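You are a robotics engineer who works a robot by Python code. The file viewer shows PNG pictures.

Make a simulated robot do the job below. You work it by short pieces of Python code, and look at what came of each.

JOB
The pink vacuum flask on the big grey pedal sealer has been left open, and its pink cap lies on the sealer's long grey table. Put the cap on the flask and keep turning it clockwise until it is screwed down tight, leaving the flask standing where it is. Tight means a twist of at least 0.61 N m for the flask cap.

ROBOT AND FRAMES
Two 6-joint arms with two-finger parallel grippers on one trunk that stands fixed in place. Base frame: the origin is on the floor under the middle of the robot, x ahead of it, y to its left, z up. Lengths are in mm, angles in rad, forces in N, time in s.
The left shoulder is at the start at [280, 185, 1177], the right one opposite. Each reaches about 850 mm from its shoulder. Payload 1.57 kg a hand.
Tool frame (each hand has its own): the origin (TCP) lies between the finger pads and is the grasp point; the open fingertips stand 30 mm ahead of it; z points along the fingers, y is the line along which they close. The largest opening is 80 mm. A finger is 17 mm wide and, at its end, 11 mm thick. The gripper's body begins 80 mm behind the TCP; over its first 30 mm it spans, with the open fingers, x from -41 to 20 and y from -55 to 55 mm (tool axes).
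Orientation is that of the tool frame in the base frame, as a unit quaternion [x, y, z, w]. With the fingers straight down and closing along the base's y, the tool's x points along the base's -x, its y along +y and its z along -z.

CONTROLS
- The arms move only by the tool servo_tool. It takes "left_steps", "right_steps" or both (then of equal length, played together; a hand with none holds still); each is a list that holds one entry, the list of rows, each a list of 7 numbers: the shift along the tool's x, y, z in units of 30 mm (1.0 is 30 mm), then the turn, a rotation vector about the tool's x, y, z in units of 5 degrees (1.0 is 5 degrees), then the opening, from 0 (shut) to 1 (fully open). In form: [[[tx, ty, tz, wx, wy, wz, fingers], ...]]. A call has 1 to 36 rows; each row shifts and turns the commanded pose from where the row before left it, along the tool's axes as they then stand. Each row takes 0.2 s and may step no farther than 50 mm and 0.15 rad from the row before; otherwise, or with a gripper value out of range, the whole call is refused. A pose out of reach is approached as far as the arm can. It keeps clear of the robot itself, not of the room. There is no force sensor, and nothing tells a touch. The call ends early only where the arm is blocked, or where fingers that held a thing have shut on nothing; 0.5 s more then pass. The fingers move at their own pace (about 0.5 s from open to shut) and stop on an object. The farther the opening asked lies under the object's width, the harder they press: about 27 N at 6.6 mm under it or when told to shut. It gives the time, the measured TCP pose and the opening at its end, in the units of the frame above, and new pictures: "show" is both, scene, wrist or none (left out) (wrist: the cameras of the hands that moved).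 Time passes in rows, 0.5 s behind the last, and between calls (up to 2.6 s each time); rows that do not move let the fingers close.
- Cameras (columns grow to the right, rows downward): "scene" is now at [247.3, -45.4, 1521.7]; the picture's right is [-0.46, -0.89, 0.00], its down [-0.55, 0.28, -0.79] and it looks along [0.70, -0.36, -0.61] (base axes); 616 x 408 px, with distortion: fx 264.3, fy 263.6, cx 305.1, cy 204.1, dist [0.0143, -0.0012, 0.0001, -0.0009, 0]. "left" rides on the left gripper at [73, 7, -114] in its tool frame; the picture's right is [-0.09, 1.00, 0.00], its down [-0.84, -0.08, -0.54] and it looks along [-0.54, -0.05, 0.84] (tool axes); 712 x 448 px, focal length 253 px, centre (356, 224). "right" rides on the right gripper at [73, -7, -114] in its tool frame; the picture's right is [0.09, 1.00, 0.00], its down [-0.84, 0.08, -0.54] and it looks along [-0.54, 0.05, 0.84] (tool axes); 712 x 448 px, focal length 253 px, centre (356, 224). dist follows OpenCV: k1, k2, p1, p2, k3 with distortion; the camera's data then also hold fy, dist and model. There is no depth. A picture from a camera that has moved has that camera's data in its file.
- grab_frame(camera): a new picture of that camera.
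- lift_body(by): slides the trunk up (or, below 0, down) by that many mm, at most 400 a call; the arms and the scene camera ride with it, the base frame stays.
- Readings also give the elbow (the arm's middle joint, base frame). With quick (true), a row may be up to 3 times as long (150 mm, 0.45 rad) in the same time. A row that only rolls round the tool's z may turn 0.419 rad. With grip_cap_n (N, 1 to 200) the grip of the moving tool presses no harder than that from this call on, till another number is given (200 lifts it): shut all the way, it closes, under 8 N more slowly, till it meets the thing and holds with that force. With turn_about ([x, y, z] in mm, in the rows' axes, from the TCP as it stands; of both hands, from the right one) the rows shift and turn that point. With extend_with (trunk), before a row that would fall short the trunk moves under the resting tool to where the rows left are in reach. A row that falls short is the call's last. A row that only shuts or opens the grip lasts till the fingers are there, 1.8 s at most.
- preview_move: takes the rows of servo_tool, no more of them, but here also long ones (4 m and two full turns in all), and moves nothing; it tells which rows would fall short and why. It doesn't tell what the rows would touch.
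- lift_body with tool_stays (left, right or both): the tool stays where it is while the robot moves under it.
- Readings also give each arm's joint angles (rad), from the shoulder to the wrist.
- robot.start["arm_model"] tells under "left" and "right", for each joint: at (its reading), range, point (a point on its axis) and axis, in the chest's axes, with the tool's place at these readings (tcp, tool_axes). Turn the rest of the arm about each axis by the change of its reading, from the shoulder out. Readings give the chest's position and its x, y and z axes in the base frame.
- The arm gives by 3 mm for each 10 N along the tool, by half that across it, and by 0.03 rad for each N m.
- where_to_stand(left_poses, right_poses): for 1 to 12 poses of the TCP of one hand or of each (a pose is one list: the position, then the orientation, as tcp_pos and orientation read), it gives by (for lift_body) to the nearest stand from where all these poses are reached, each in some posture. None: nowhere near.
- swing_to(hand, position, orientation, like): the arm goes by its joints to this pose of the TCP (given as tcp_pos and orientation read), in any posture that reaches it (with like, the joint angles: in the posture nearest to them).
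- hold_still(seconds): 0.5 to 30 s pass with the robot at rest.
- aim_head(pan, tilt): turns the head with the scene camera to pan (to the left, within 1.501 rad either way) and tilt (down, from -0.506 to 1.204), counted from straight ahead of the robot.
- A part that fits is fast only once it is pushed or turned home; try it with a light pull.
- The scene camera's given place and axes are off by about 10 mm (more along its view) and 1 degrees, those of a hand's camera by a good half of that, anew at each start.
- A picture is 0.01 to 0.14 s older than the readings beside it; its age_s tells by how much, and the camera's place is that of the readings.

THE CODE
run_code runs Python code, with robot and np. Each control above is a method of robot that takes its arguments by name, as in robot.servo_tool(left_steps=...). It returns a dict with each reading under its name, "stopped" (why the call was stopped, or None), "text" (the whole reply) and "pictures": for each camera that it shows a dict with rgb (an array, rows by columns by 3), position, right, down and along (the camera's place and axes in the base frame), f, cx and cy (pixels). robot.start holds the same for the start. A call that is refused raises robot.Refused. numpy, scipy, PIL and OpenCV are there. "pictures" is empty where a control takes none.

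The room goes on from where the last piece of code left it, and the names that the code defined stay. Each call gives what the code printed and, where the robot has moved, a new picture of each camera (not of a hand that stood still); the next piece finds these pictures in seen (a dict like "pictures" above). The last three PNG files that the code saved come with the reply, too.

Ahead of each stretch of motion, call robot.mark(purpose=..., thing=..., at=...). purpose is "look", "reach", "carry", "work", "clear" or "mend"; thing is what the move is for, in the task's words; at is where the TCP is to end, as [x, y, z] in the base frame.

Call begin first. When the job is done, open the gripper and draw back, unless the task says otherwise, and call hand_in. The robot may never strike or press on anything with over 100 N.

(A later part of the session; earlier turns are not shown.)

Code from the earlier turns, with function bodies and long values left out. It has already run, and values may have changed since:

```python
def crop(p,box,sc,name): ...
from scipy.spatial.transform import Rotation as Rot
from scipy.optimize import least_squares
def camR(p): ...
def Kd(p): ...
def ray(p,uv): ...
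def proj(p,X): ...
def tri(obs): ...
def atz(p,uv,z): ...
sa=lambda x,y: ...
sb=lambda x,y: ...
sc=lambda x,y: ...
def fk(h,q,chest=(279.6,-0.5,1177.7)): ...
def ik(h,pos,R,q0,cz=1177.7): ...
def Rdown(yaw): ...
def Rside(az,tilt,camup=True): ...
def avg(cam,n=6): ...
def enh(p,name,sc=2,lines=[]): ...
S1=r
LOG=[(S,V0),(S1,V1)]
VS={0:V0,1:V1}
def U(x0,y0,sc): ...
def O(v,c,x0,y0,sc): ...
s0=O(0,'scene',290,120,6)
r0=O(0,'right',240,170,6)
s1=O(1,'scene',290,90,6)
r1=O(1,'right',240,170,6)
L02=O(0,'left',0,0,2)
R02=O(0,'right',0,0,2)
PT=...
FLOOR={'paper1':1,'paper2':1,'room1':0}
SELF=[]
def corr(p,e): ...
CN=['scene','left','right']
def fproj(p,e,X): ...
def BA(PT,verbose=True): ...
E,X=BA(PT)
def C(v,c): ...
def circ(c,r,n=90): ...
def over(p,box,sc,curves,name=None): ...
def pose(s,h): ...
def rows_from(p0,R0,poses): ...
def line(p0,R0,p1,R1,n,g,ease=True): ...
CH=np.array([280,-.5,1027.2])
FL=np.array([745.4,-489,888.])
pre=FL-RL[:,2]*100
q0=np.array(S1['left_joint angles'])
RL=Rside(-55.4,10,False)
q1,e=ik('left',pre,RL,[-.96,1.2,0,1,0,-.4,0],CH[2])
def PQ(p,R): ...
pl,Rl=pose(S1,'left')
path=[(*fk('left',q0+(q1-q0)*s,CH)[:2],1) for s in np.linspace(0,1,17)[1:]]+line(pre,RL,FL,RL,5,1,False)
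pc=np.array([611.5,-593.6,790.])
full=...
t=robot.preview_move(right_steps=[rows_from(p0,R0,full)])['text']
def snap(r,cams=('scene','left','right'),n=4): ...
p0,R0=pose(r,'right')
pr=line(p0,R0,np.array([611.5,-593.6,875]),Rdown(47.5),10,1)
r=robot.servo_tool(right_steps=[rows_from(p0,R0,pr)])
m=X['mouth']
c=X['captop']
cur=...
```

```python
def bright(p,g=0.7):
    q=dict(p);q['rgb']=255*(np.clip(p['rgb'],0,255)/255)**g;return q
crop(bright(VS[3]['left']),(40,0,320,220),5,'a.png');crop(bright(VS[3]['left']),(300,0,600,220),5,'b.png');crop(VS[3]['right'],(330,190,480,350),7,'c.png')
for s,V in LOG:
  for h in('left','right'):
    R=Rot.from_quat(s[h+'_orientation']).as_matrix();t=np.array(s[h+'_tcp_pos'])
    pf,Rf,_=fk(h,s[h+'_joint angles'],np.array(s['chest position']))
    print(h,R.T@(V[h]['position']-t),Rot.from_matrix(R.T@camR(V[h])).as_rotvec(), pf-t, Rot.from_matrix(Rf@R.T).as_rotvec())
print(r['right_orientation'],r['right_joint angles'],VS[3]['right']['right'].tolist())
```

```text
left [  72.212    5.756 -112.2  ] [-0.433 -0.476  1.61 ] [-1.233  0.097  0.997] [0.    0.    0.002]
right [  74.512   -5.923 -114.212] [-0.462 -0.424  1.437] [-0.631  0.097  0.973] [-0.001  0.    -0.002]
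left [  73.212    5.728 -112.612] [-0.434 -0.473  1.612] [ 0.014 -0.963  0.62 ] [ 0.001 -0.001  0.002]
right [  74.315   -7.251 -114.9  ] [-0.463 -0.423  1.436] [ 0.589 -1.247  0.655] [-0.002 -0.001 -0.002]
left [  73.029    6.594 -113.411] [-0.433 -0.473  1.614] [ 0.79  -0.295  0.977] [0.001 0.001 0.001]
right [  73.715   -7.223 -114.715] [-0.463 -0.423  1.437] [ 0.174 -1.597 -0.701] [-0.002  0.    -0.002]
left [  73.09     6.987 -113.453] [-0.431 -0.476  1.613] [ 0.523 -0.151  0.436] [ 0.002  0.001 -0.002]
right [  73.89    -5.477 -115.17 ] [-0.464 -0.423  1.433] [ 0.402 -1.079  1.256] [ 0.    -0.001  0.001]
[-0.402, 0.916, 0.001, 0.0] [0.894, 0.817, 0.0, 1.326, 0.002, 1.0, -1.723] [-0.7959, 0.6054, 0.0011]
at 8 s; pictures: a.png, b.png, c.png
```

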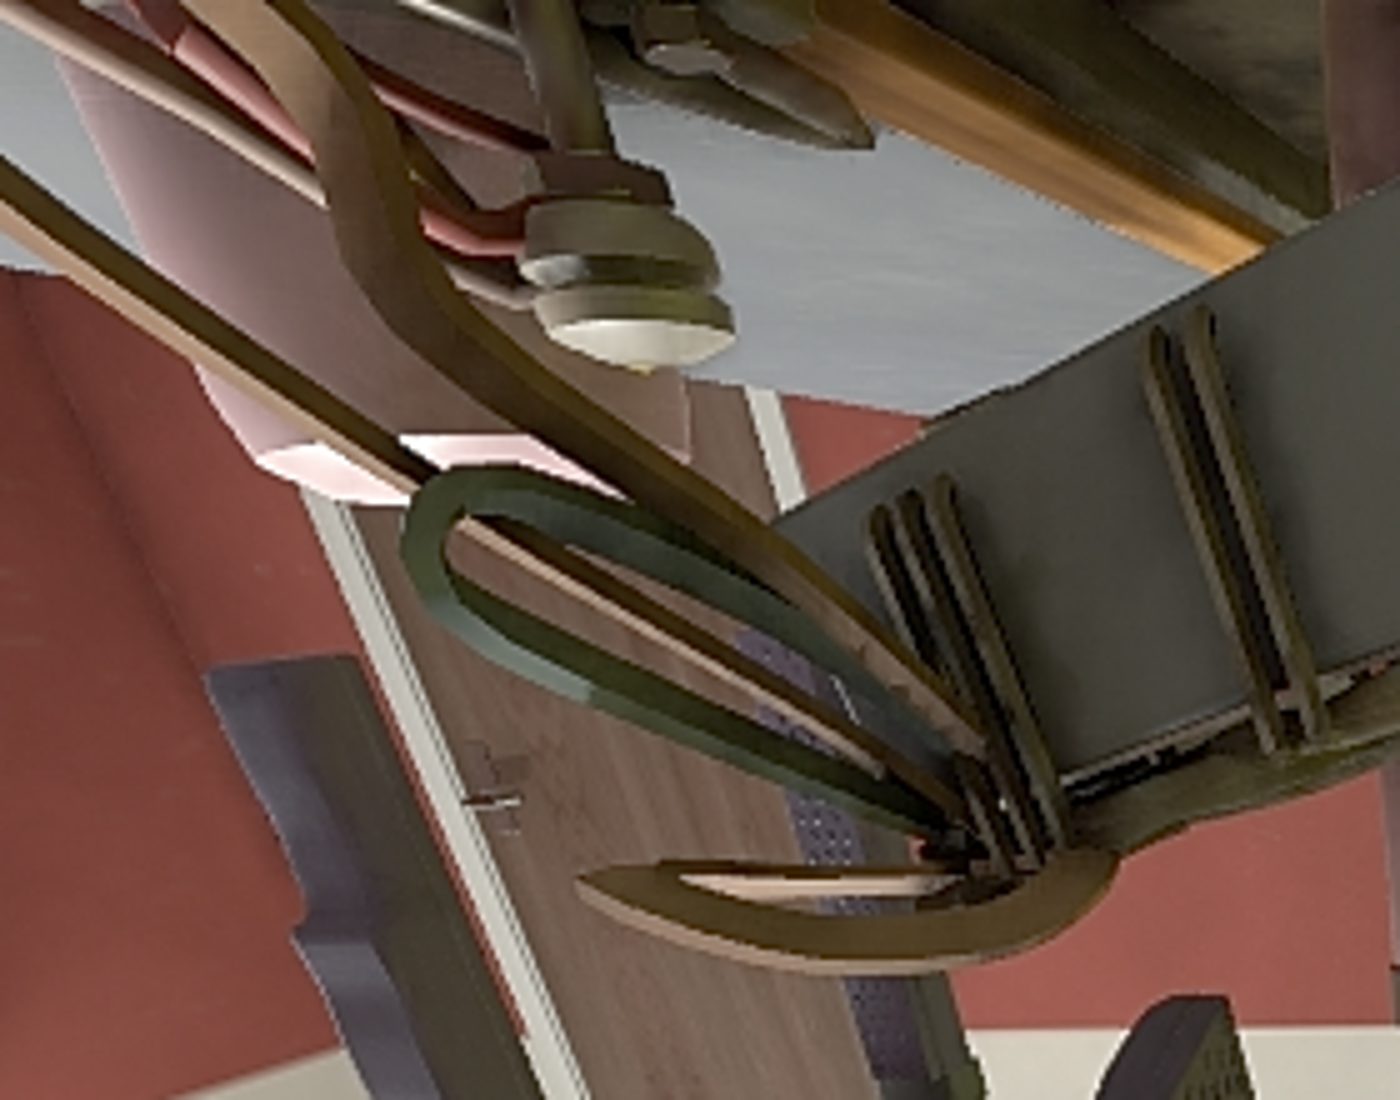

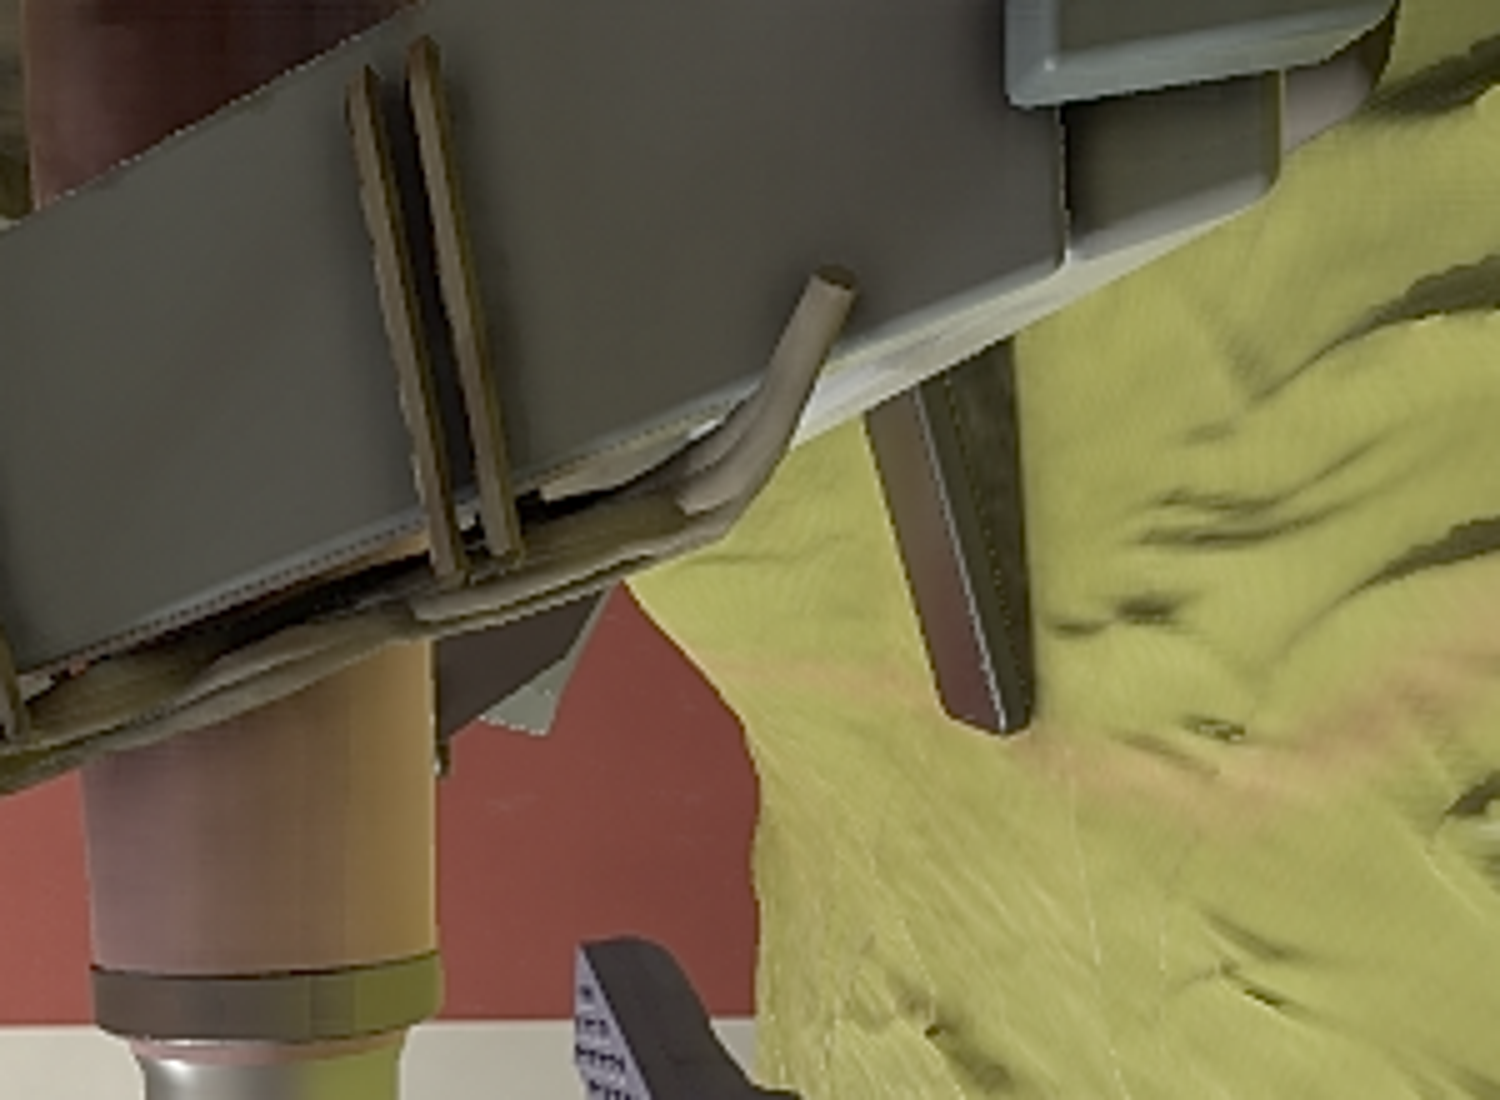

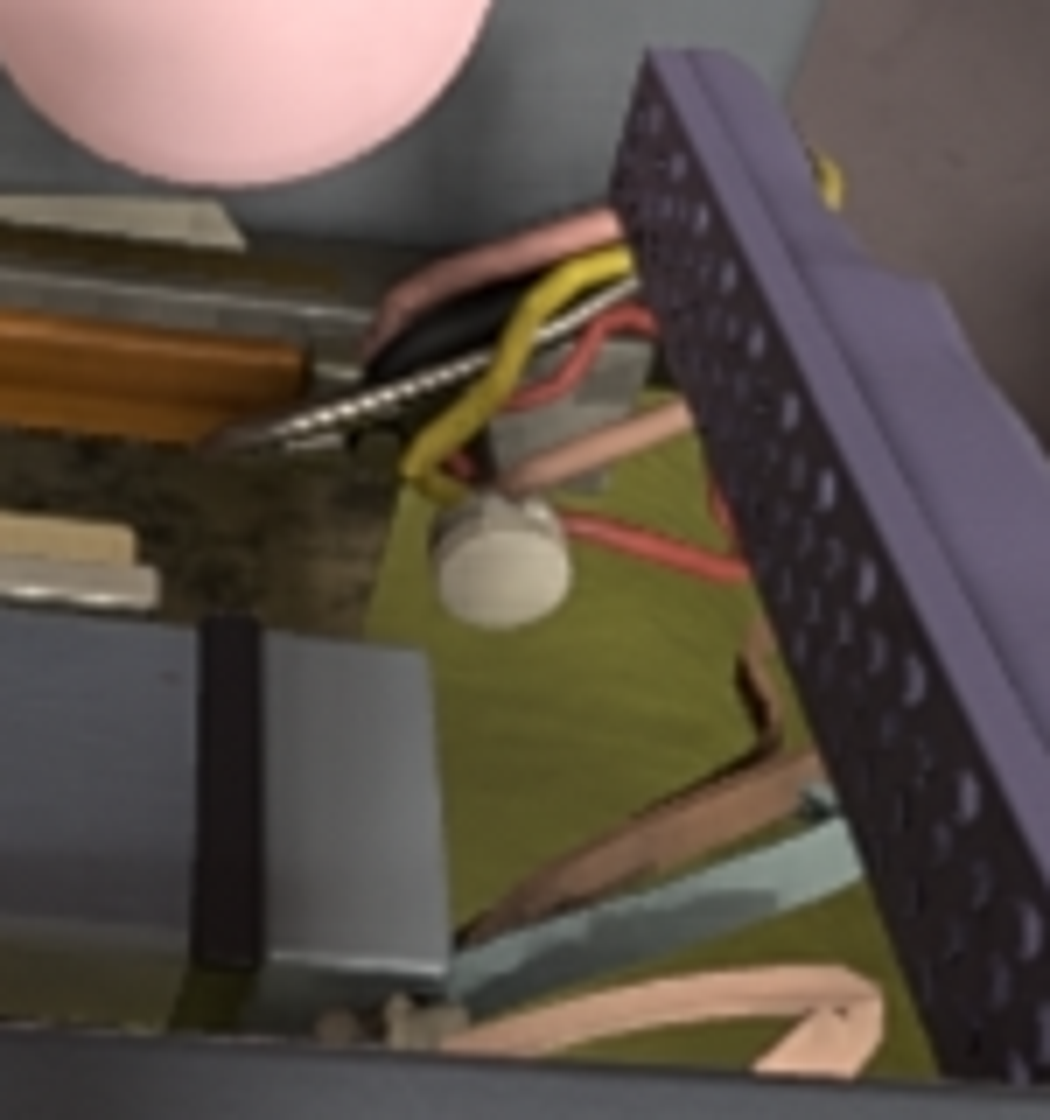

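```python
la=O(3,'left',40,0,5);lb=O(3,'left',300,0,5);rc=O(3,'right',330,190,7)
l3=O(3,'left',260,90,6);r3=O(3,'right',260,90,6);l07=O(0,'left',50,140,7);l15=O(1,'left',0,170,5);s110=O(1,'scene',330,150,10)
PT2={k:list(v) for k,v in PT.items() if k not in('mouth','captop')}
PT2['knob']+=[la(642,342),rc(503,580)];PT2['yel']+=[rc(410,470)];PT2['ropeend']+=[lb(835,278)]
PT2['frameL']+=[lb(1276,192)];PT2['lever']=[lb(1005,733),s0(176,296),s1(181,284)]
mk=lambda f,l:[f(*a) for a in l]
CI={'mouth':mk(l3,[(440,920),(480,937),(560,946),(640,938),(700,915)])+mk(l07,[(380,985),(420,940),(480,930),(560,962),(610,1035),(580,1080),(520,1092),(440,1065)])+mk(l15,[(40,1020),(120,1038),(192,1105),(160,1143),(80,1150),(10,1135)])+mk(s110,[(215,245),(290,198),(378,255),(300,303)])+mk(r0,[(530,975),(580,955),(630,975)]),
'ringb':mk(l3,[(352,619),(420,628),(520,628),(620,620),(700,610),(765,599)])+mk(l07,[(560,788),(620,787),(690,808),(750,850),(782,905)])+mk(l15,[(170,812),(240,808),(320,825),(390,865),(425,915)])+mk(r0,[(570,828),(510,850),(635,848)]),
'ringt':mk(l3,[(358,690),(440,707),(560,710),(680,702),(765,670)]),
'ct':mk(r3,[(395,530),(430,430),(520,358),(620,337),(720,355),(810,430),(848,530),(810,670),(720,742),(620,762),(520,742),(430,670)])+mk(l07,[(95,195),(150,140),(230,155),(310,215),(355,300),(320,355)])+mk(r1,[(200,635),(260,650),(305,690),(314,730)])+mk(la,[(255,461),(320,444),(450,435),(690,462)])+mk(s110,[(700,750),(760,815),(840,832),(902,790)]),
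'cb':mk(r3,[(430,330),(480,265),(550,225),(620,215),(700,233),(770,290)])+mk(l07,[(340,72),(400,90),(470,140),(515,200)])+mk(l15,[(60,65),(130,90),(200,150),(232,210)])+mk(r1,[(250,497),(310,517),(355,570)])}
BODY=mk(l3,[(335,390),(352,600),(757,240),(764,590)])+mk(lb,[(22,10),(33,200)])+mk(l15,[(370,650),(180,800),(650,690),(440,915)])+mk(r0,[(485,720),(481,850),(645,740),(657,850)])+mk(s110,[(162,560),(168,440),(360,560),(376,450)])
FT=[(l3(152,657),1,-1),(l3(186,780),-1,-1),(l3(936,594),1,1),(l3(930,735),-1,1),(r3(221,572),1,-1),(r3(222,700),-1,-1),(r3(977,642),1,1),(r3(943,765),-1,1)]
SCW=[(L02(345,815),-1,0),(L02(487,809),-1,1),(L02(845,795),1,1),(L02(1000,790),1,0),(R02(442,731),-1,0),(R02(581,738),-1,1),(R02(902,755),1,1),(R02(1028,762),1,0)]
TC={}
for h,y in(('left',6.6),('right',-6.6)):
    Rm=Rot.from_matrix([pose(s,h)[1].T@camR(V[h]) for s,V in LOG]).mean().as_matrix()
    pm=np.mean([pose(s,h)[1].T@(V[h]['position']-pose(s,h)[0]) for s,V in LOG],0);print(pm)
    TC[h]=dict(position=np.array([73.3,y,-113.8]),right=Rm[:,0],down=Rm[:,1],along=Rm[:,2],f=253.1,cx=356.,cy=224.)
ang=np.linspace(0,2*np.pi,73)
def cdist(u,uv):
    a=u[:-1];d=u[1:]-a;w=np.array(uv)-a;t=np.clip((w*d).sum(1)/(d*d).sum(1),0,1)
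    e=w-d*t[:,None];n=np.hypot(*e.T);i=n.argmin();return n[i]*np.sign(d[i,0]*w[i,1]-d[i,1]*w[i,0])
GN=['fx','fy','zm','rm','zrb','zrt','rr','rb','cx','cy','zct','rct','zcb','rcb','w','ztip','xs','zs','ya','yb']
G0=[745,-487,957,23,911,921,31,30,612,-590,812,28,758,30,8.5,30,20,-88,32,17]
def BA2(PT,verbose=True):
    names=list(PT);X0=[tri([(VS[v][c],uv) for v,c,uv in PT[n]])[0] for n in names]
    sig=np.r_[[7,7,12,.012,.012,.012],[4,4,5,.008,.008,.008]*2];ng=len(GN)
    def f(x,split=False):
        E={c:x[6*i:6*i+6] for i,c in enumerate(CN)};g=dict(zip(GN,x[18:18+ng]));X=x[18+ng:].reshape(-1,3);res={'prior':list(x[:18]/sig)+[(g['ztip']-30)/1,(g['w']-8.5)/1,(g['xs']-20)/1.5]}
        for n,Xi in zip(names,X):
            res[n]=[]
            for v,c,uv in PT[n]: res[n]+=list((fproj(VS[v][c],E[c],Xi)[0]-uv)/.8)
            if n in FLOOR: res[n].append((Xi[2]-FLOOR[n])/2)
        res['self']=np.ravel([(fproj(VS[v][c],E[c],Xi)[0]-uv)/1.5 for (v,c,uv),Xi in SELF])
        cs={'mouth':('fx','fy','zm','rm'),'ringb':('fx','fy','zrb','rr'),'ringt':('fx','fy','zrt','rr'),'ct':('cx','cy','zct','rct'),'cb':('cx','cy','zcb','rcb')}
        for n,k in cs.items():
            cu=circ([g[a] for a in k[:3]],g[k[3]],73);ca={};res['c'+n]=[]
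            for v,c,uv in CI[n]:
                if (v,c) not in ca: ca[v,c]=fproj(VS[v][c],E[c],cu)
                res['c'+n].append(cdist(ca[v,c],uv)/.8)
        res['body']=[]
        for v,c,uv in BODY:
            o,d=ray(corr(VS[v][c],E[c]),uv);w=np.array([g['fx'],g['fy']])-o[:2];dn=d[:2]/np.linalg.norm(d[:2])
            res['body'].append((abs(w[0]*dn[1]-w[1]*dn[0])-g['rb'])/(np.linalg.norm(w)/np.linalg.norm(d[:2]))*253/.8)
        res['tips']=np.ravel([(fproj(TC[c],E[c],np.array([a*g['w'],b*40,g['ztip']]))[0]-uv)/.8 for (v,c,uv),a,b in FT])
        res['scr']=np.ravel([(fproj(TC[c],E[c],np.array([g['xs'],a*g['yb' if b else 'ya'],g['zs']]))[0]-uv)/1.5 for (v,c,uv),a,b in SCW])
        return res if split else np.concatenate(list(res.values()))
    r=least_squares(f,np.r_[np.zeros(18),G0,np.ravel(X0)],loss='soft_l1',x_scale=np.r_[sig,np.ones(ng+3*len(names))*3],max_nfev=40)
    E={c:r.x[6*i:6*i+6] for i,c in enumerate(CN)};g=dict(zip(GN,r.x[18:18+ng]));X=dict(zip(names,r.x[18+ng:].reshape(-1,3)))
    sd=np.sqrt(np.diag(np.linalg.inv(r.jac.T@r.jac)))
    for i,c in enumerate(CN):print(c,E[c],sd[6*i:6*i+6])
    print({k:(round(v,1),round(s,1)) for (k,v),s in zip(g.items(),sd[18:])}.__repr__().replace('np.float64',''))
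    if verbose:
        for k,v in f(r.x,True).items():print(k,X[k].round() if k in X else '',np.round(v,1))
    return E,X,g
E,X,G=BA2(PT2)
```

```text
[  72.886    6.266 -112.919]
[  74.108   -6.469 -114.749]
scene [ 6.626  4.228  3.512 -0.016 -0.001  0.008] [2.835 2.945 3.576 0.004 0.003 0.004]
left [ 2.284 -0.127 -3.445  0.009  0.008 -0.009] [0.258 0.755 0.727 0.003 0.002 0.001]
right [-2.542  2.119 -8.466  0.004  0.006 -0.013] [0.291 0.723 0.771 0.002 0.002 0.002]
{'fx': ((744.9), (0.6)), 'fy': ((-487.5), (1.0)), 'zm': ((954.4), (0.8)), 'rm': ((26.5), (0.8)), 'zrb': ((906.4), (0.7)), 'zrt': ((917.9), (1.0)), 'rr': ((30.9), (0.7)), 'rb': ((30.0), (0.4)), 'cx': ((608.1), (0.3)), 'cy': ((-591.3), (0.5)), 'zct': ((816.4), (0.5)), 'rct': ((29.0), (0.2)), 'zcb': ((764.4), (1.1)), 'rcb': ((31.8), (0.5)), 'w': ((7.8), (0.2)), 'ztip': ((24.8), (1.1)), 'xs': ((20.1), (1.1)), 'zs': ((-93.4), (1.0)), 'ya': ((32.0), (0.7)), 'yb': ((17.5), (0.4))}
prior  [ 0.9  0.6  0.3 -1.4 -0.1  0.6  0.6 -0.  -0.7  1.1  1.  -1.1 -0.6  0.5 -1.7  0.5  0.8 -1.7 -5.2 -0.7  0. ]
knob [ 631. -495.  816.] [ 0.8 -1.1  0.5  1.7  0.2 -0.3  0.1  0.6 -0.2 -0.2  0.1 -0.3]
frameL [ 778. -360.  825.] [ 9.6  0.7  3.3  0.2 -0.4 -0.1]
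card [ 894. -611.  758.] [ 0.7 -0.4 -0.3  0.2 -0.3  0.2]
basec [ 814. -313.  759.] [-0.1 -0.7  0.2 -0.9  0.  -0.4]
chip1 [ 871. -509.  763.] [ 0.5  0.   0.5 -0.1  0.5  0.4 -0.   0.5]
chip2 [ 882. -545.  758.] [ 0.2 -0.1  0.5 -0.2  0.3  0.3 -0.1  0.3 -0.1  0. ]
chip3 [ 854. -486.  766.] [ 0.2  0.   0.5 -0.   0.5  0.2 -0.1  0.3]
chip4 [ 833. -494.  768.] [ 0.   0.2  0.1 -0.   0.2 -0.2]
yel [ 632. -517.  813.] [ 0.4 -0.8  0.4  0.8 -0.2  0.6  0.5  0.1  0.5 -0.4  0.4  0.3 -0.1 -0.5]
strap [ 595. -433.  782.] [ 0.8 -0.5 -0.8  2.5 -0.5 -0.7 -0.6  0.9 -0.8  0.8 -0.7  0.7]
ropeend [ 755. -388.  826.] [ 0.1  0.   0.6 -1.   0.5 -0.2 -0.9  0.8  0.1 -0.1]
paper1 [  424. -1131.     2.] [ 3.5 -0.5 -1.3 -0.4  5.2  1.7 -1.5 -2.5  0.7]
paper2 [ 694. -664.    2.] [ 1.5  0.2 -0.9 -1.4  3.5  0.9 -2.5 -1.7  0.5]
room1 [752. 767.  -0.] [-0.2  0.   0.2  0.9 -0.6 -0.6  0.7  0.3 -0.2]
cloth [ 504. -779.   64.] [-0.  -0.9  0.3  0.1  0.1  0.5 -0.4  0.1]
tablec [ 428. -643.  755.] [ 0.7 -4.9  0.5 -0.2 -2.7  2.7]
tablefar [ 1241. -1448.   756.] [-0.4 -0.2  0.7  0.  -0.  -0.2 -0.7 -0.3]
framefar [ 1405. -1253.   860.] [-0.2 -0.4  0.   0.2 -0.2  0.9  0.2 -1.3]
knot [ 656. -497.  884.] [ 0.1 -0.9  0.   0.9 -0.5  0.4  0.4  0.8 -0.4  0.8]
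loop [ 614. -466.  869.] [ 1.3 -0.9 -0.3  0.4  0.2  0.1 -0.5  0. ]
tie1 [ 695. -459.  862.] [ 1.   0.2 -0.7  0.4 -0.6  1.5 -0.1  0.2 -0.5 -0.5]
tie2 [ 739. -421.  842.] [ 0.1 -0.4 -0.1 -0.1 -0.   0.1 -0.2 -1.7]
lever [1100. -549.  914.] [-1.1 -0.1 -3.6  0.4 -3.9 -0.3]
self  [ 0.6 -1.8 -0.1 -1.2]
cmouth  [-1.  -0.8 -0.6 -0.7  0.  -2.6 -1.5  0.9  0.7 -2.4 -2.9 -0.6 -0.3  4.4  5.3 -1.1 -2.4  1.   1.8 -1.1  0.2 -1.9  0.6 -1.4  1.8  0.9]
cringb  [-2.7  0.5  1.5  1.4 -0.  -3.3 -1.5 -1.5 -1.2 -1.  -0.5 -0.3  0.6  1.5  0.5 -0.9  0.1 -0.3 -1. ]
cringt  [-2.7  1.1  1.4 -0.8 -1.8]
cct  [-0.7  0.3  0.2 -0.1  0.4 -0.   0.2  0.7  0.6 -0.  -0.1 -0.2 -1.8 -0.6  0.3  0.   0.7  1.1  0.3  0.4 -0.3 -1.1 -0.4 -0.9 -0.2 -0.6  0.3 -0.5 -0.6 -0.6]
ccb  [-0.2  0.1  0.4  0.4  0.4 -0.2 -1.3 -1.4 -1.3 -0.2 -0.   0.9  0.1  0.4  0.3 -0.2 -1.3]
body  [-0.   2.1  0.9  0.2 -8.1 -5.9 -1.1 -0.2  0.4  0.3  6.1  3.3 -4.8 -1.8 -0.5  0.3  0.8  0.4]
tips  [ 0.7 -0.1  0.4  1.1 -0.8  1.2 -0.9 -0.3  0.1 -0.8  0.5 -0.1 -0.9 -0.  -0.9  0.2]
scr  [ 0.5  0.2  0.4  0.3  0.1  0.2 -0.3 -0.2 -0.2 -0.8  0.1 -0.4  0.4  0.2  0.6  0.3]
at 8 s; pictures: none, as the robot has not moved
```

```python
def tcirc(x,y,zref,tx,ty,z,r,n=73):
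    a=np.array([tx,ty,1.]);a/=np.linalg.norm(a);e1=np.cross([0,1,0],a);e1/=np.linalg.norm(e1);e2=np.cross(a,e1)
    t=np.linspace(0,2*np.pi,n);return np.array([x+tx*(z-zref),y+ty*(z-zref),z])+r*(np.outer(np.cos(t),e1)+np.outer(np.sin(t),e2))
GN=['fx','fy','zm','rm','zrb','zrt','rr','rb','cx','cy','zct','rct','zcb','rcb','w','ztip','xs','zs','ya','yb','tx','ty','ux','uy']
G0=[745,-487,957,23,911,921,31,30,608,-590,812,28,758,30,8.5,30,20,-88,32,17,0,0,0,0]
def BA2(PT,verbose=True):
    names=list(PT);X0=[tri([(VS[v][c],uv) for v,c,uv in PT[n]])[0] for n in names]
    sig=np.r_[[7,7,12,.012,.012,.012],[4,4,5,.008,.008,.008]*2];ng=len(GN)
    keys=sorted({(v,c) for l in list(PT.values())+list(CI.values()) for v,c,_ in l});nk=len(keys);sk=np.tile([.6,.6,.6,.0012,.0012,.0012],nk)
    def f(x,split=False):
        E0={c:x[6*i:6*i+6] for i,c in enumerate(CN)};g=dict(zip(GN,x[18:18+ng]));X=x[18+ng:-6*nk].reshape(-1,3);res={'prior':list(x[:18]/sig)+[(g['ztip']-30)/1,(g['w']-8.5)/1,(g['xs']-20)/1.5,g['ux']/.02,g['uy']/.02],'views':x[-6*nk:]/sk}
        E={k:E0[k[1]]+d for k,d in zip(keys,x[-6*nk:].reshape(-1,6))}
        for n,Xi in zip(names,X):
            res[n]=[]
            for v,c,uv in PT[n]: res[n]+=list((fproj(VS[v][c],E[v,c],Xi)[0]-uv)/.8)
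            if n in FLOOR: res[n].append((Xi[2]-FLOOR[n])/2)
        res['self']=np.ravel([(fproj(VS[v][c],E[v,c],Xi)[0]-uv)/1.5 for (v,c,uv),Xi in SELF])
        fa=(g['fx'],g['fy'],955,g['tx'],g['ty']);ca_=(g['cx'],g['cy'],790,g['ux'],g['uy'])
        cs={'mouth':(fa,'zm','rm'),'ringb':(fa,'zrb','rr'),'ringt':(fa,'zrt','rr'),'ct':(ca_,'zct','rct'),'cb':(ca_,'zcb','rcb')}
        for n,k in cs.items():
            cu=tcirc(*k[0],g[k[1]],g[k[2]]);ca={};res['c'+n]=[]
            for v,c,uv in CI[n]:
                if (v,c) not in ca: ca[v,c]=fproj(VS[v][c],E[v,c],cu)
                res['c'+n].append(cdist(ca[v,c],uv)/.6)
        res['body']=[];cc={}
        for v,c,uv in BODY:
            if (v,c) not in cc: cc[v,c]=corr(VS[v][c],E[v,c])
            o,d=ray(cc[v,c],uv);w=np.array([g['fx'],g['fy'],955])-o;nn=np.cross(d,[g['tx'],g['ty'],1]);nn/=np.linalg.norm(nn)
            res['body'].append((abs(w@nn)-g['rb'])/np.linalg.norm(w)*253/.6)
        res['tips']=np.ravel([(fproj(TC[c],E0[c],np.array([a*g['w'],b*40,g['ztip']]))[0]-uv)/.8 for (v,c,uv),a,b in FT])
        res['scr']=np.ravel([(fproj(TC[c],E0[c],np.array([g['xs'],a*g['yb' if b else 'ya'],g['zs']]))[0]-uv)/1.5 for (v,c,uv),a,b in SCW])
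        return res if split else np.concatenate(list(res.values()))
    r=least_squares(f,np.r_[np.zeros(18),G0,np.ravel(X0),np.zeros(6*nk)],loss='soft_l1',x_scale=np.r_[sig,np.ones(ng-4)*3,[.02]*4,np.ones(3*len(names))*3,sk],max_nfev=40)
    E={c:r.x[6*i:6*i+6] for i,c in enumerate(CN)};g=dict(zip(GN,r.x[18:18+ng]));X=dict(zip(names,r.x[18+ng:-6*nk].reshape(-1,3)))
    sd=np.sqrt(np.diag(np.linalg.inv(r.jac.T@r.jac)))
    for i,c in enumerate(CN):print(c,E[c],sd[6*i:6*i+6])
    print(', '.join(f'{k}={v:.3f}±{s:.3f}' for (k,v),s in zip(g.items(),sd[18:])))
    if verbose:
        for k,v in f(r.x,True).items():print(k,X[k].round() if k in X else '',np.round(v,1))
    return E,X,g
PT2.pop('frameL');PT2.pop('tablec');PT2.pop('lever');FLOOR={'room1':0}
E,X,G=BA2(PT2)
def model(G):
    fa=(G['fx'],G['fy'],955,G['tx'],G['ty']);ca=(G['cx'],G['cy'],790,G['ux'],G['uy'])
    return [tcirc(*fa,G['zm'],G['rm']),tcirc(*fa,G['zrb'],G['rr']),tcirc(*fa,G['zrt'],G['rr']),tcirc(*fa,760,G['rb']),tcirc(*ca,G['zct'],G['rct']),tcirc(*ca,G['zcb'],G['rcb'])]
over(C(3,'left'),(260,90,450,270),6,model(G),'a.png');over(C(3,'right'),(260,90,450,270),6,model(G),'b.png');over(C(1,'left'),(0,170,180,410),5,model(G),'c.png')
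```

```text
scene [ 5.76   6.665  5.313 -0.011  0.003  0.014] [2.833 2.979 3.559 0.004 0.004 0.004]
left [ 3.038 -2.277 -1.09   0.002  0.001 -0.007] [0.29  0.903 0.811 0.003 0.002 0.002]
right [-2.198 -0.319 -6.475 -0.003  0.003 -0.01 ] [0.312 0.893 0.839 0.003 0.002 0.002]
fx=740.417±0.708, fy=-486.520±0.935, zm=956.850±0.981, rm=22.575±0.317, zrb=910.533±0.989, zrt=921.537±1.033, rr=31.093±0.317, rb=30.875±0.268, cx=607.898±0.686, cy=-592.810±0.795, zct=816.443±0.839, rct=28.701±0.205, zcb=765.217±1.284, rcb=30.803±0.599, w=7.811±0.234, ztip=26.876±1.254, xs=19.604±1.175, zs=-90.249±1.158, ya=32.579±0.704, yb=17.835±0.411, tx=-0.114±0.006, ty=0.112±0.008, ux=0.004±0.008, uy=0.008±0.010
prior  [ 0.8  1.   0.4 -0.9  0.2  1.2  0.8 -0.6 -0.2  0.2  0.2 -0.8 -0.5 -0.1 -1.3 -0.4  0.3 -1.2 -3.1 -0.7 -0.3  0.2  0.4]
views  [ 0.3 -0.5 -0.3  0.5 -0.1  0.7  0.3  0.1  0.5  0.1  0.7  0.   0.  -0.1  0.1  0.   0.  -0.  -0.4  0.8 -1.1 -1.1 -0.3 -0.7  0.4  0.6 -0.1 -0.4 -0.5 -0.2  0.
  0.2 -0.  -0.1  0.   0.1 -0.2 -0.4 -0.2  0.4 -0.2 -0.3 -0.7 -0.6  0.1  0.2 -0.2 -0. ]
knob [ 632. -497.  816.] [ 0.6 -1.   0.2  1.1 -0.2 -0.6  0.1  0.  -0.4 -0.2 -0.3  0.2]
card [ 891. -612.  764.] [ 0.5  0.  -0.1  0.3 -0.3 -0.2]
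basec [ 814. -316.  761.] [-0.1 -0.5  0.2 -1.2 -0.1 -0.7]
chip1 [ 867. -509.  768.] [ 0.4  0.3  0.4  0.2  0.2  0.1 -0.1  0.1]
chip2 [ 879. -547.  763.] [ 0.2  0.   0.3  0.2  0.2 -0.1 -0.1 -0.1  0.1 -0.1]
chip3 [ 851. -486.  771.] [ 0.1  0.3  0.4  0.3  0.3 -0.  -0.2 -0. ]
chip4 [ 832. -497.  770.] [ 0.1  0.5  0.1  0.1  0.1 -0.3]
yel [ 632. -519.  814.] [ 0.  -0.  -0.3  0.2  0.4  0.4 -0.  -0.2  0.9 -0.4  0.5 -0.1  0.3  0. ]
strap [ 595. -434.  783.] [ 0.5 -0.  -0.8  1.7 -0.4 -0.9 -0.3  0.6 -0.5  1.  -0.6  0.4]
ropeend [ 756. -391.  826.] [ 0.   0.2  0.9 -0.2  0.2 -0.3  0.2  0.4 -0.2  0. ]
paper1 [  426. -1094.    65.] [ 0.5 -0.7  0.2  0.9 -0.2  0.4 -0.4 -0.5]
paper2 [ 686. -651.   60.] [-0.6 -0.1  0.7 -0.4  0.5  0.2 -0.5  0.2]
room1 [764. 758.   0.] [ 0.3  0.3 -1.1  0.3  0.4 -0.4 -0.1 -0.3  0.1]
cloth [ 507. -776.   79.] [-0.  -0.4  0.2 -0.   0.1  0.2 -0.3  0.2]
tablefar [ 1222. -1435.   768.] [-0.5  0.2  0.3 -0.2 -0.2 -0.5 -0.5 -0.1]
framefar [ 1387. -1245.   872.] [-0.4 -0.3 -0.3 -0.3 -0.3  0.2  0.1 -0.8]
knot [ 655. -498.  886.] [-0.4 -0.3  0.2  0.6 -0.1  0.1  0.2  0.4 -0.3  1. ]
loop [ 613. -467.  870.] [ 0.6 -0.2 -0.2  0.3  0.1 -0.5 -0.3  0.1]
tie1 [ 694. -461.  864.] [ 0.6  0.8 -0.6  0.2 -0.7  1.2  0.   0.4 -0.3 -0.8]
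tie2 [ 737. -421.  845.] [ 0.  -0.1 -0.2 -0.3 -0.3 -0.  -0.3 -1.2]
self  [ 0.2 -1.  -0.4 -0.7]
cmouth  [ 0.2 -0.1 -0.8 -0.8 -0.1 -0.3 -0.6  0.3 -0.5 -0.3 -0.1  0.  -0.9  0.1  0.5  0.1  0.2 -0.2 -0.2  0.3  0.3  0.  -0.1  0.5  1.3 -0.9]
cringb  [-0.8  0.   0.2  0.9  1.2 -0.5 -0.3 -0.7 -0.6  0.1  1.4  0.1 -0.6 -0.6 -0.7  0.7  0.   0.  -1.3]
cringt  [-0.5  0.8  0.1 -0.9  0.3]
cct  [-1.   0.3  0.3 -0.1  0.4 -0.4 -0.3  0.8  0.9  0.2  0.1 -0.2 -0.9  0.7  1.1  0.  -0.2  0.5  0.1  0.3 -0.6 -1.1 -1.1  0.2  0.7 -0.   0.2 -0.4 -0.2 -0.3]
ccb  [ 0.   0.1  0.2  0.1  0.2 -0.4 -0.  -0.4 -0.6  0.5  0.2  0.8 -0.8 -0.2  0.7  0.1 -0.8]
body  [ 0.4  0.5 -0.   0.2 -1.   0.2 -0.1 -0.5 -1.7 -0.5 -0.3  0.6  0.6  0.1 -0.3  0.4  0.4  0. ]
tips  [ 1.  -0.2  1.   0.9  0.2  0.6  0.2 -0.9  0.2 -0.3  0.8  0.2 -0.3 -0.2 -0.2 -0. ]
scr  [ 0.2 -0.3 -0.2 -0.  -0.4  0.2 -0.4 -0.  -0.3 -0.3 -0.2 -0.1 -0.   0.3  0.3  0.3]
at 8 s; pictures: a.png, b.png, c.png
```

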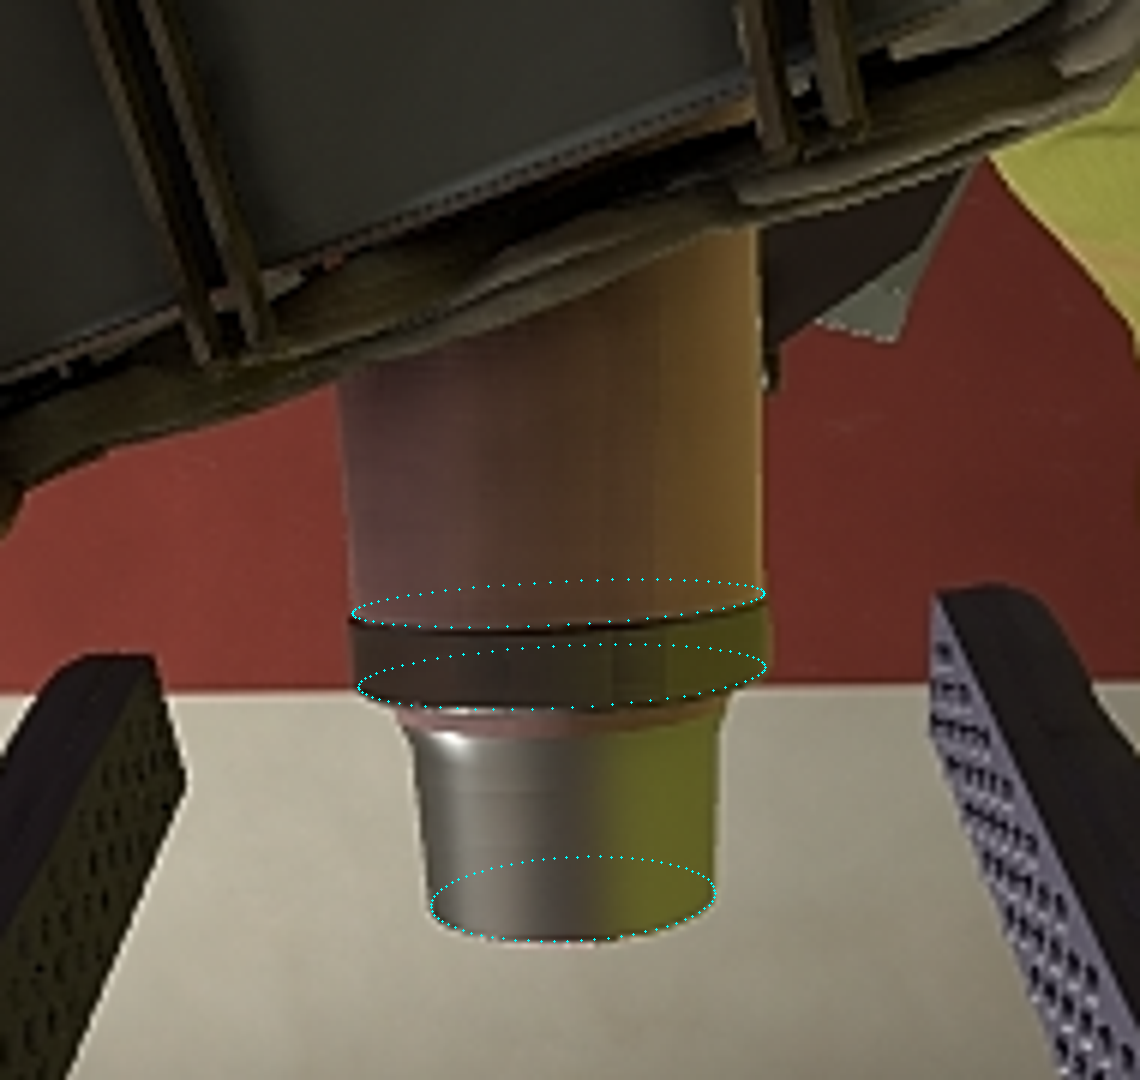

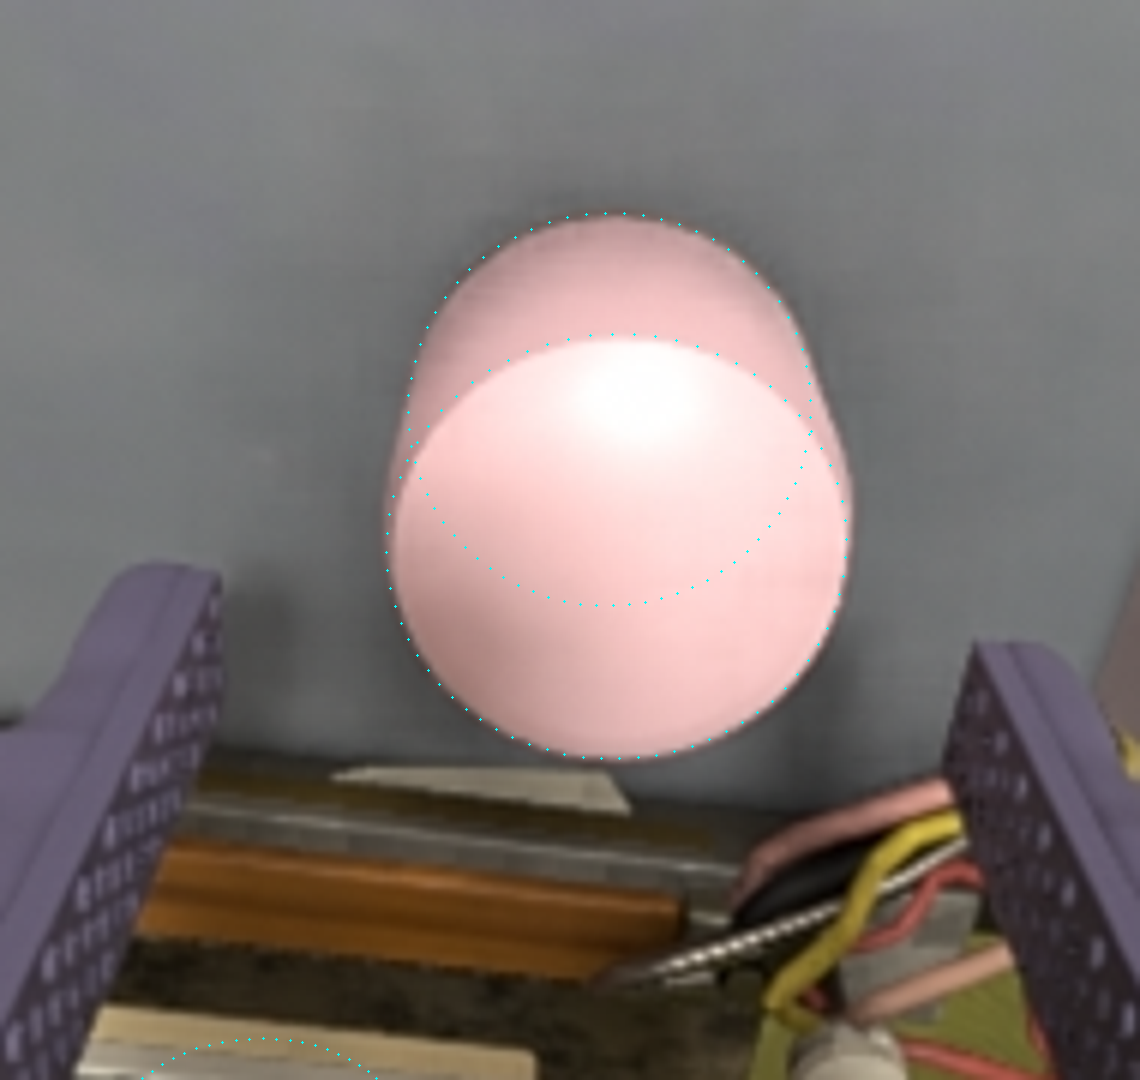

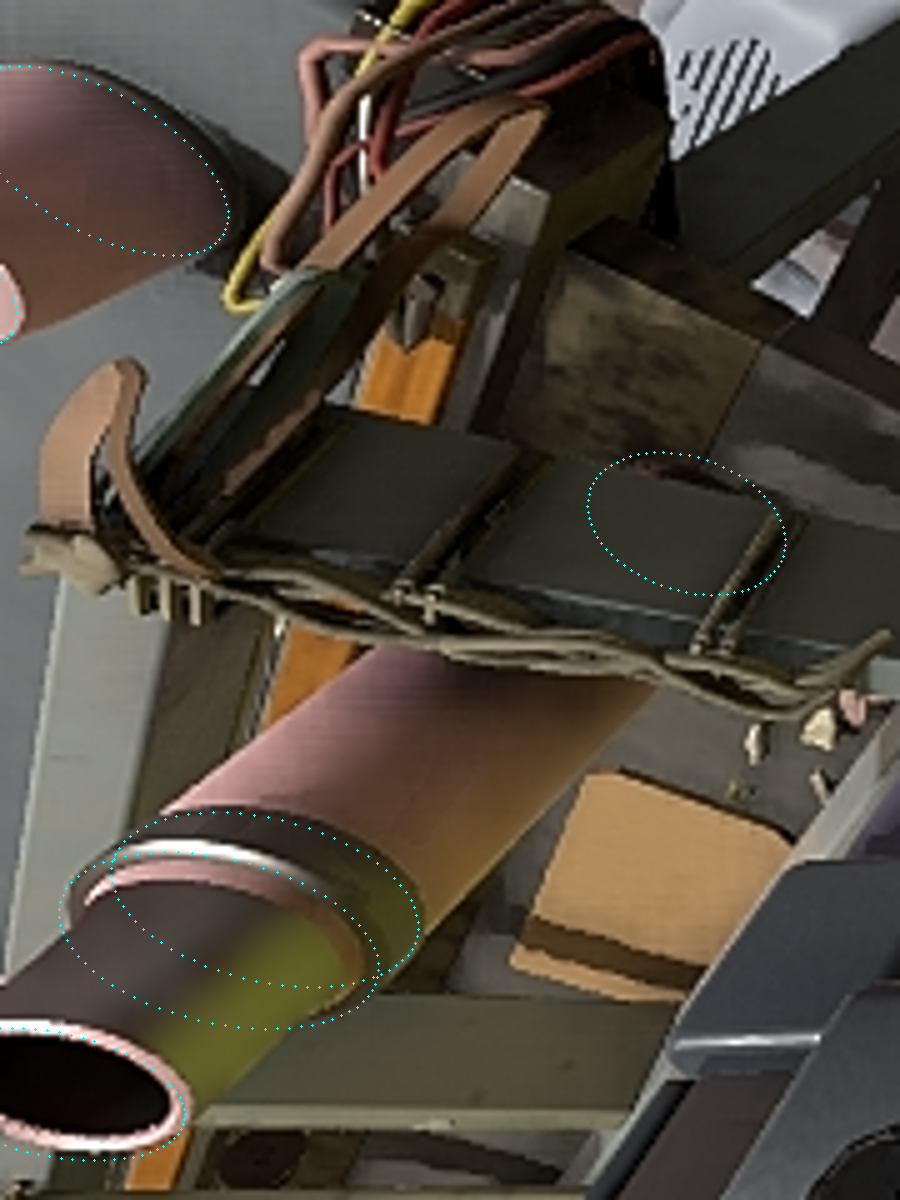

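```python
def best(k,h):
    s,V=LOG[k];p,R=pose(s,h);Rm=camR(TC[h]);Rc=camR(V[h])@Rm.T
    R2=Rot.from_matrix([R,Rc]).mean().as_matrix();pc=V[h]['position']-R2@TC[h]['position']
    return (p+pc)/2,R2
AX=np.array([G['tx'],G['ty'],1]);AX/=np.linalg.norm(AX)
axp=lambda z:np.array([G['fx']+G['tx']*(z-955),G['fy']+G['ty']*(z-955),z])
z=Rside(-55.4,4,False)[:,2];y=np.cross(AX,z);y/=np.linalg.norm(y);RL2=np.array([np.cross(y,z),y,z]).T;print(RL2,RL)
pl,Rl=best(3,'left');p0,R0=best(3,'right');print(pl,p0)
tl=axp(903);tr=np.array([607.9,-592.8,805.5])
rl=rows_from(pl,Rl,line(pl,Rl,tl,RL2,7,1));rr=rows_from(p0,R0,line(p0,R0,tr,Rdown(47.5),7,1))
t=robot.preview_move(left_steps=[rl],right_steps=[rr])['text'];print(t,tl,tr)
if 'every row' in t:
    robot.mark(purpose="reach",thing="pink vacuum flask and pink cap",at=[*map(float,tr)])
    r=robot.servo_tool(left_steps=[rl],right_steps=[rr]);print(r['text']);snap(r)
    print(best(4,'left'),best(4,'right'))
    over(C(4,'left'),(230,110,480,370),4,model(G),'a.png');over(C(4,'right'),(240,120,470,340),5,model(G),'b.png')
```

```text
[[-0.015  0.824  0.566]
 [ 0.075  0.566 -0.821]
 [-0.997  0.03  -0.07 ]] [[-0.099  0.823  0.559]
 [ 0.143  0.568 -0.811]
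 [-0.985  0.    -0.174]]
[ 690.309 -407.389  905.757] [ 610.368 -595.205  872.795]
every row is in reach [ 746.328 -492.338  903.   ] [ 607.9 -592.8  805.5]
time_s: 9.5
left_tcp_pos: [744.4, -491.8, 902.3]
left_orientation: [0.351, 0.643, -0.305, 0.608]
left_gripper_width: 79.9
left_joint angles: [-0.972, 1.417, 0.0, 0.709, 0.012, -0.48, -0.045]
left_elbow: [467.5, -87.0, 1039.0]
right_tcp_pos: [608.8, -593.7, 805.2]
right_orientation: [-0.402, 0.915, -0.002, -0.003]
right_gripper_width: 80.1
right_joint angles: [0.89, 0.916, 0.0, 1.386, -0.007, 0.838, -1.712]
right_elbow: [457.3, -404.1, 1197.7]
left joints allow a turn about the tool's z of: [2.967, -2.967]
right joints allow a turn about the tool's z of: [4.712, -1.222]
trunk travel left (down, up): [-622.0, 368.0]
chest position: [280.7, -0.4, 1027.1]
chest axes: [[1.0, 0.0, -0.0001], [0.0, 1.0, 0.0001], [0.0001, -0.0001, 1.0]]
head pan, tilt: [-0.48, 0.661]
view 4
(array([ 744.343, -491.925,  902.191]), array([[-0.012,  0.823,  0.568],
       [ 0.081,  0.567, -0.82 ],
       [-0.997,  0.036, -0.073]])) (array([ 609.071, -592.566,  806.027]), array([[-0.676, -0.737, -0.003],
       [-0.737,  0.676, -0.005],
       [ 0.006, -0.001, -1.   ]]))
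at 9 s; pictures: scene, right, left, a.png, b.png
```

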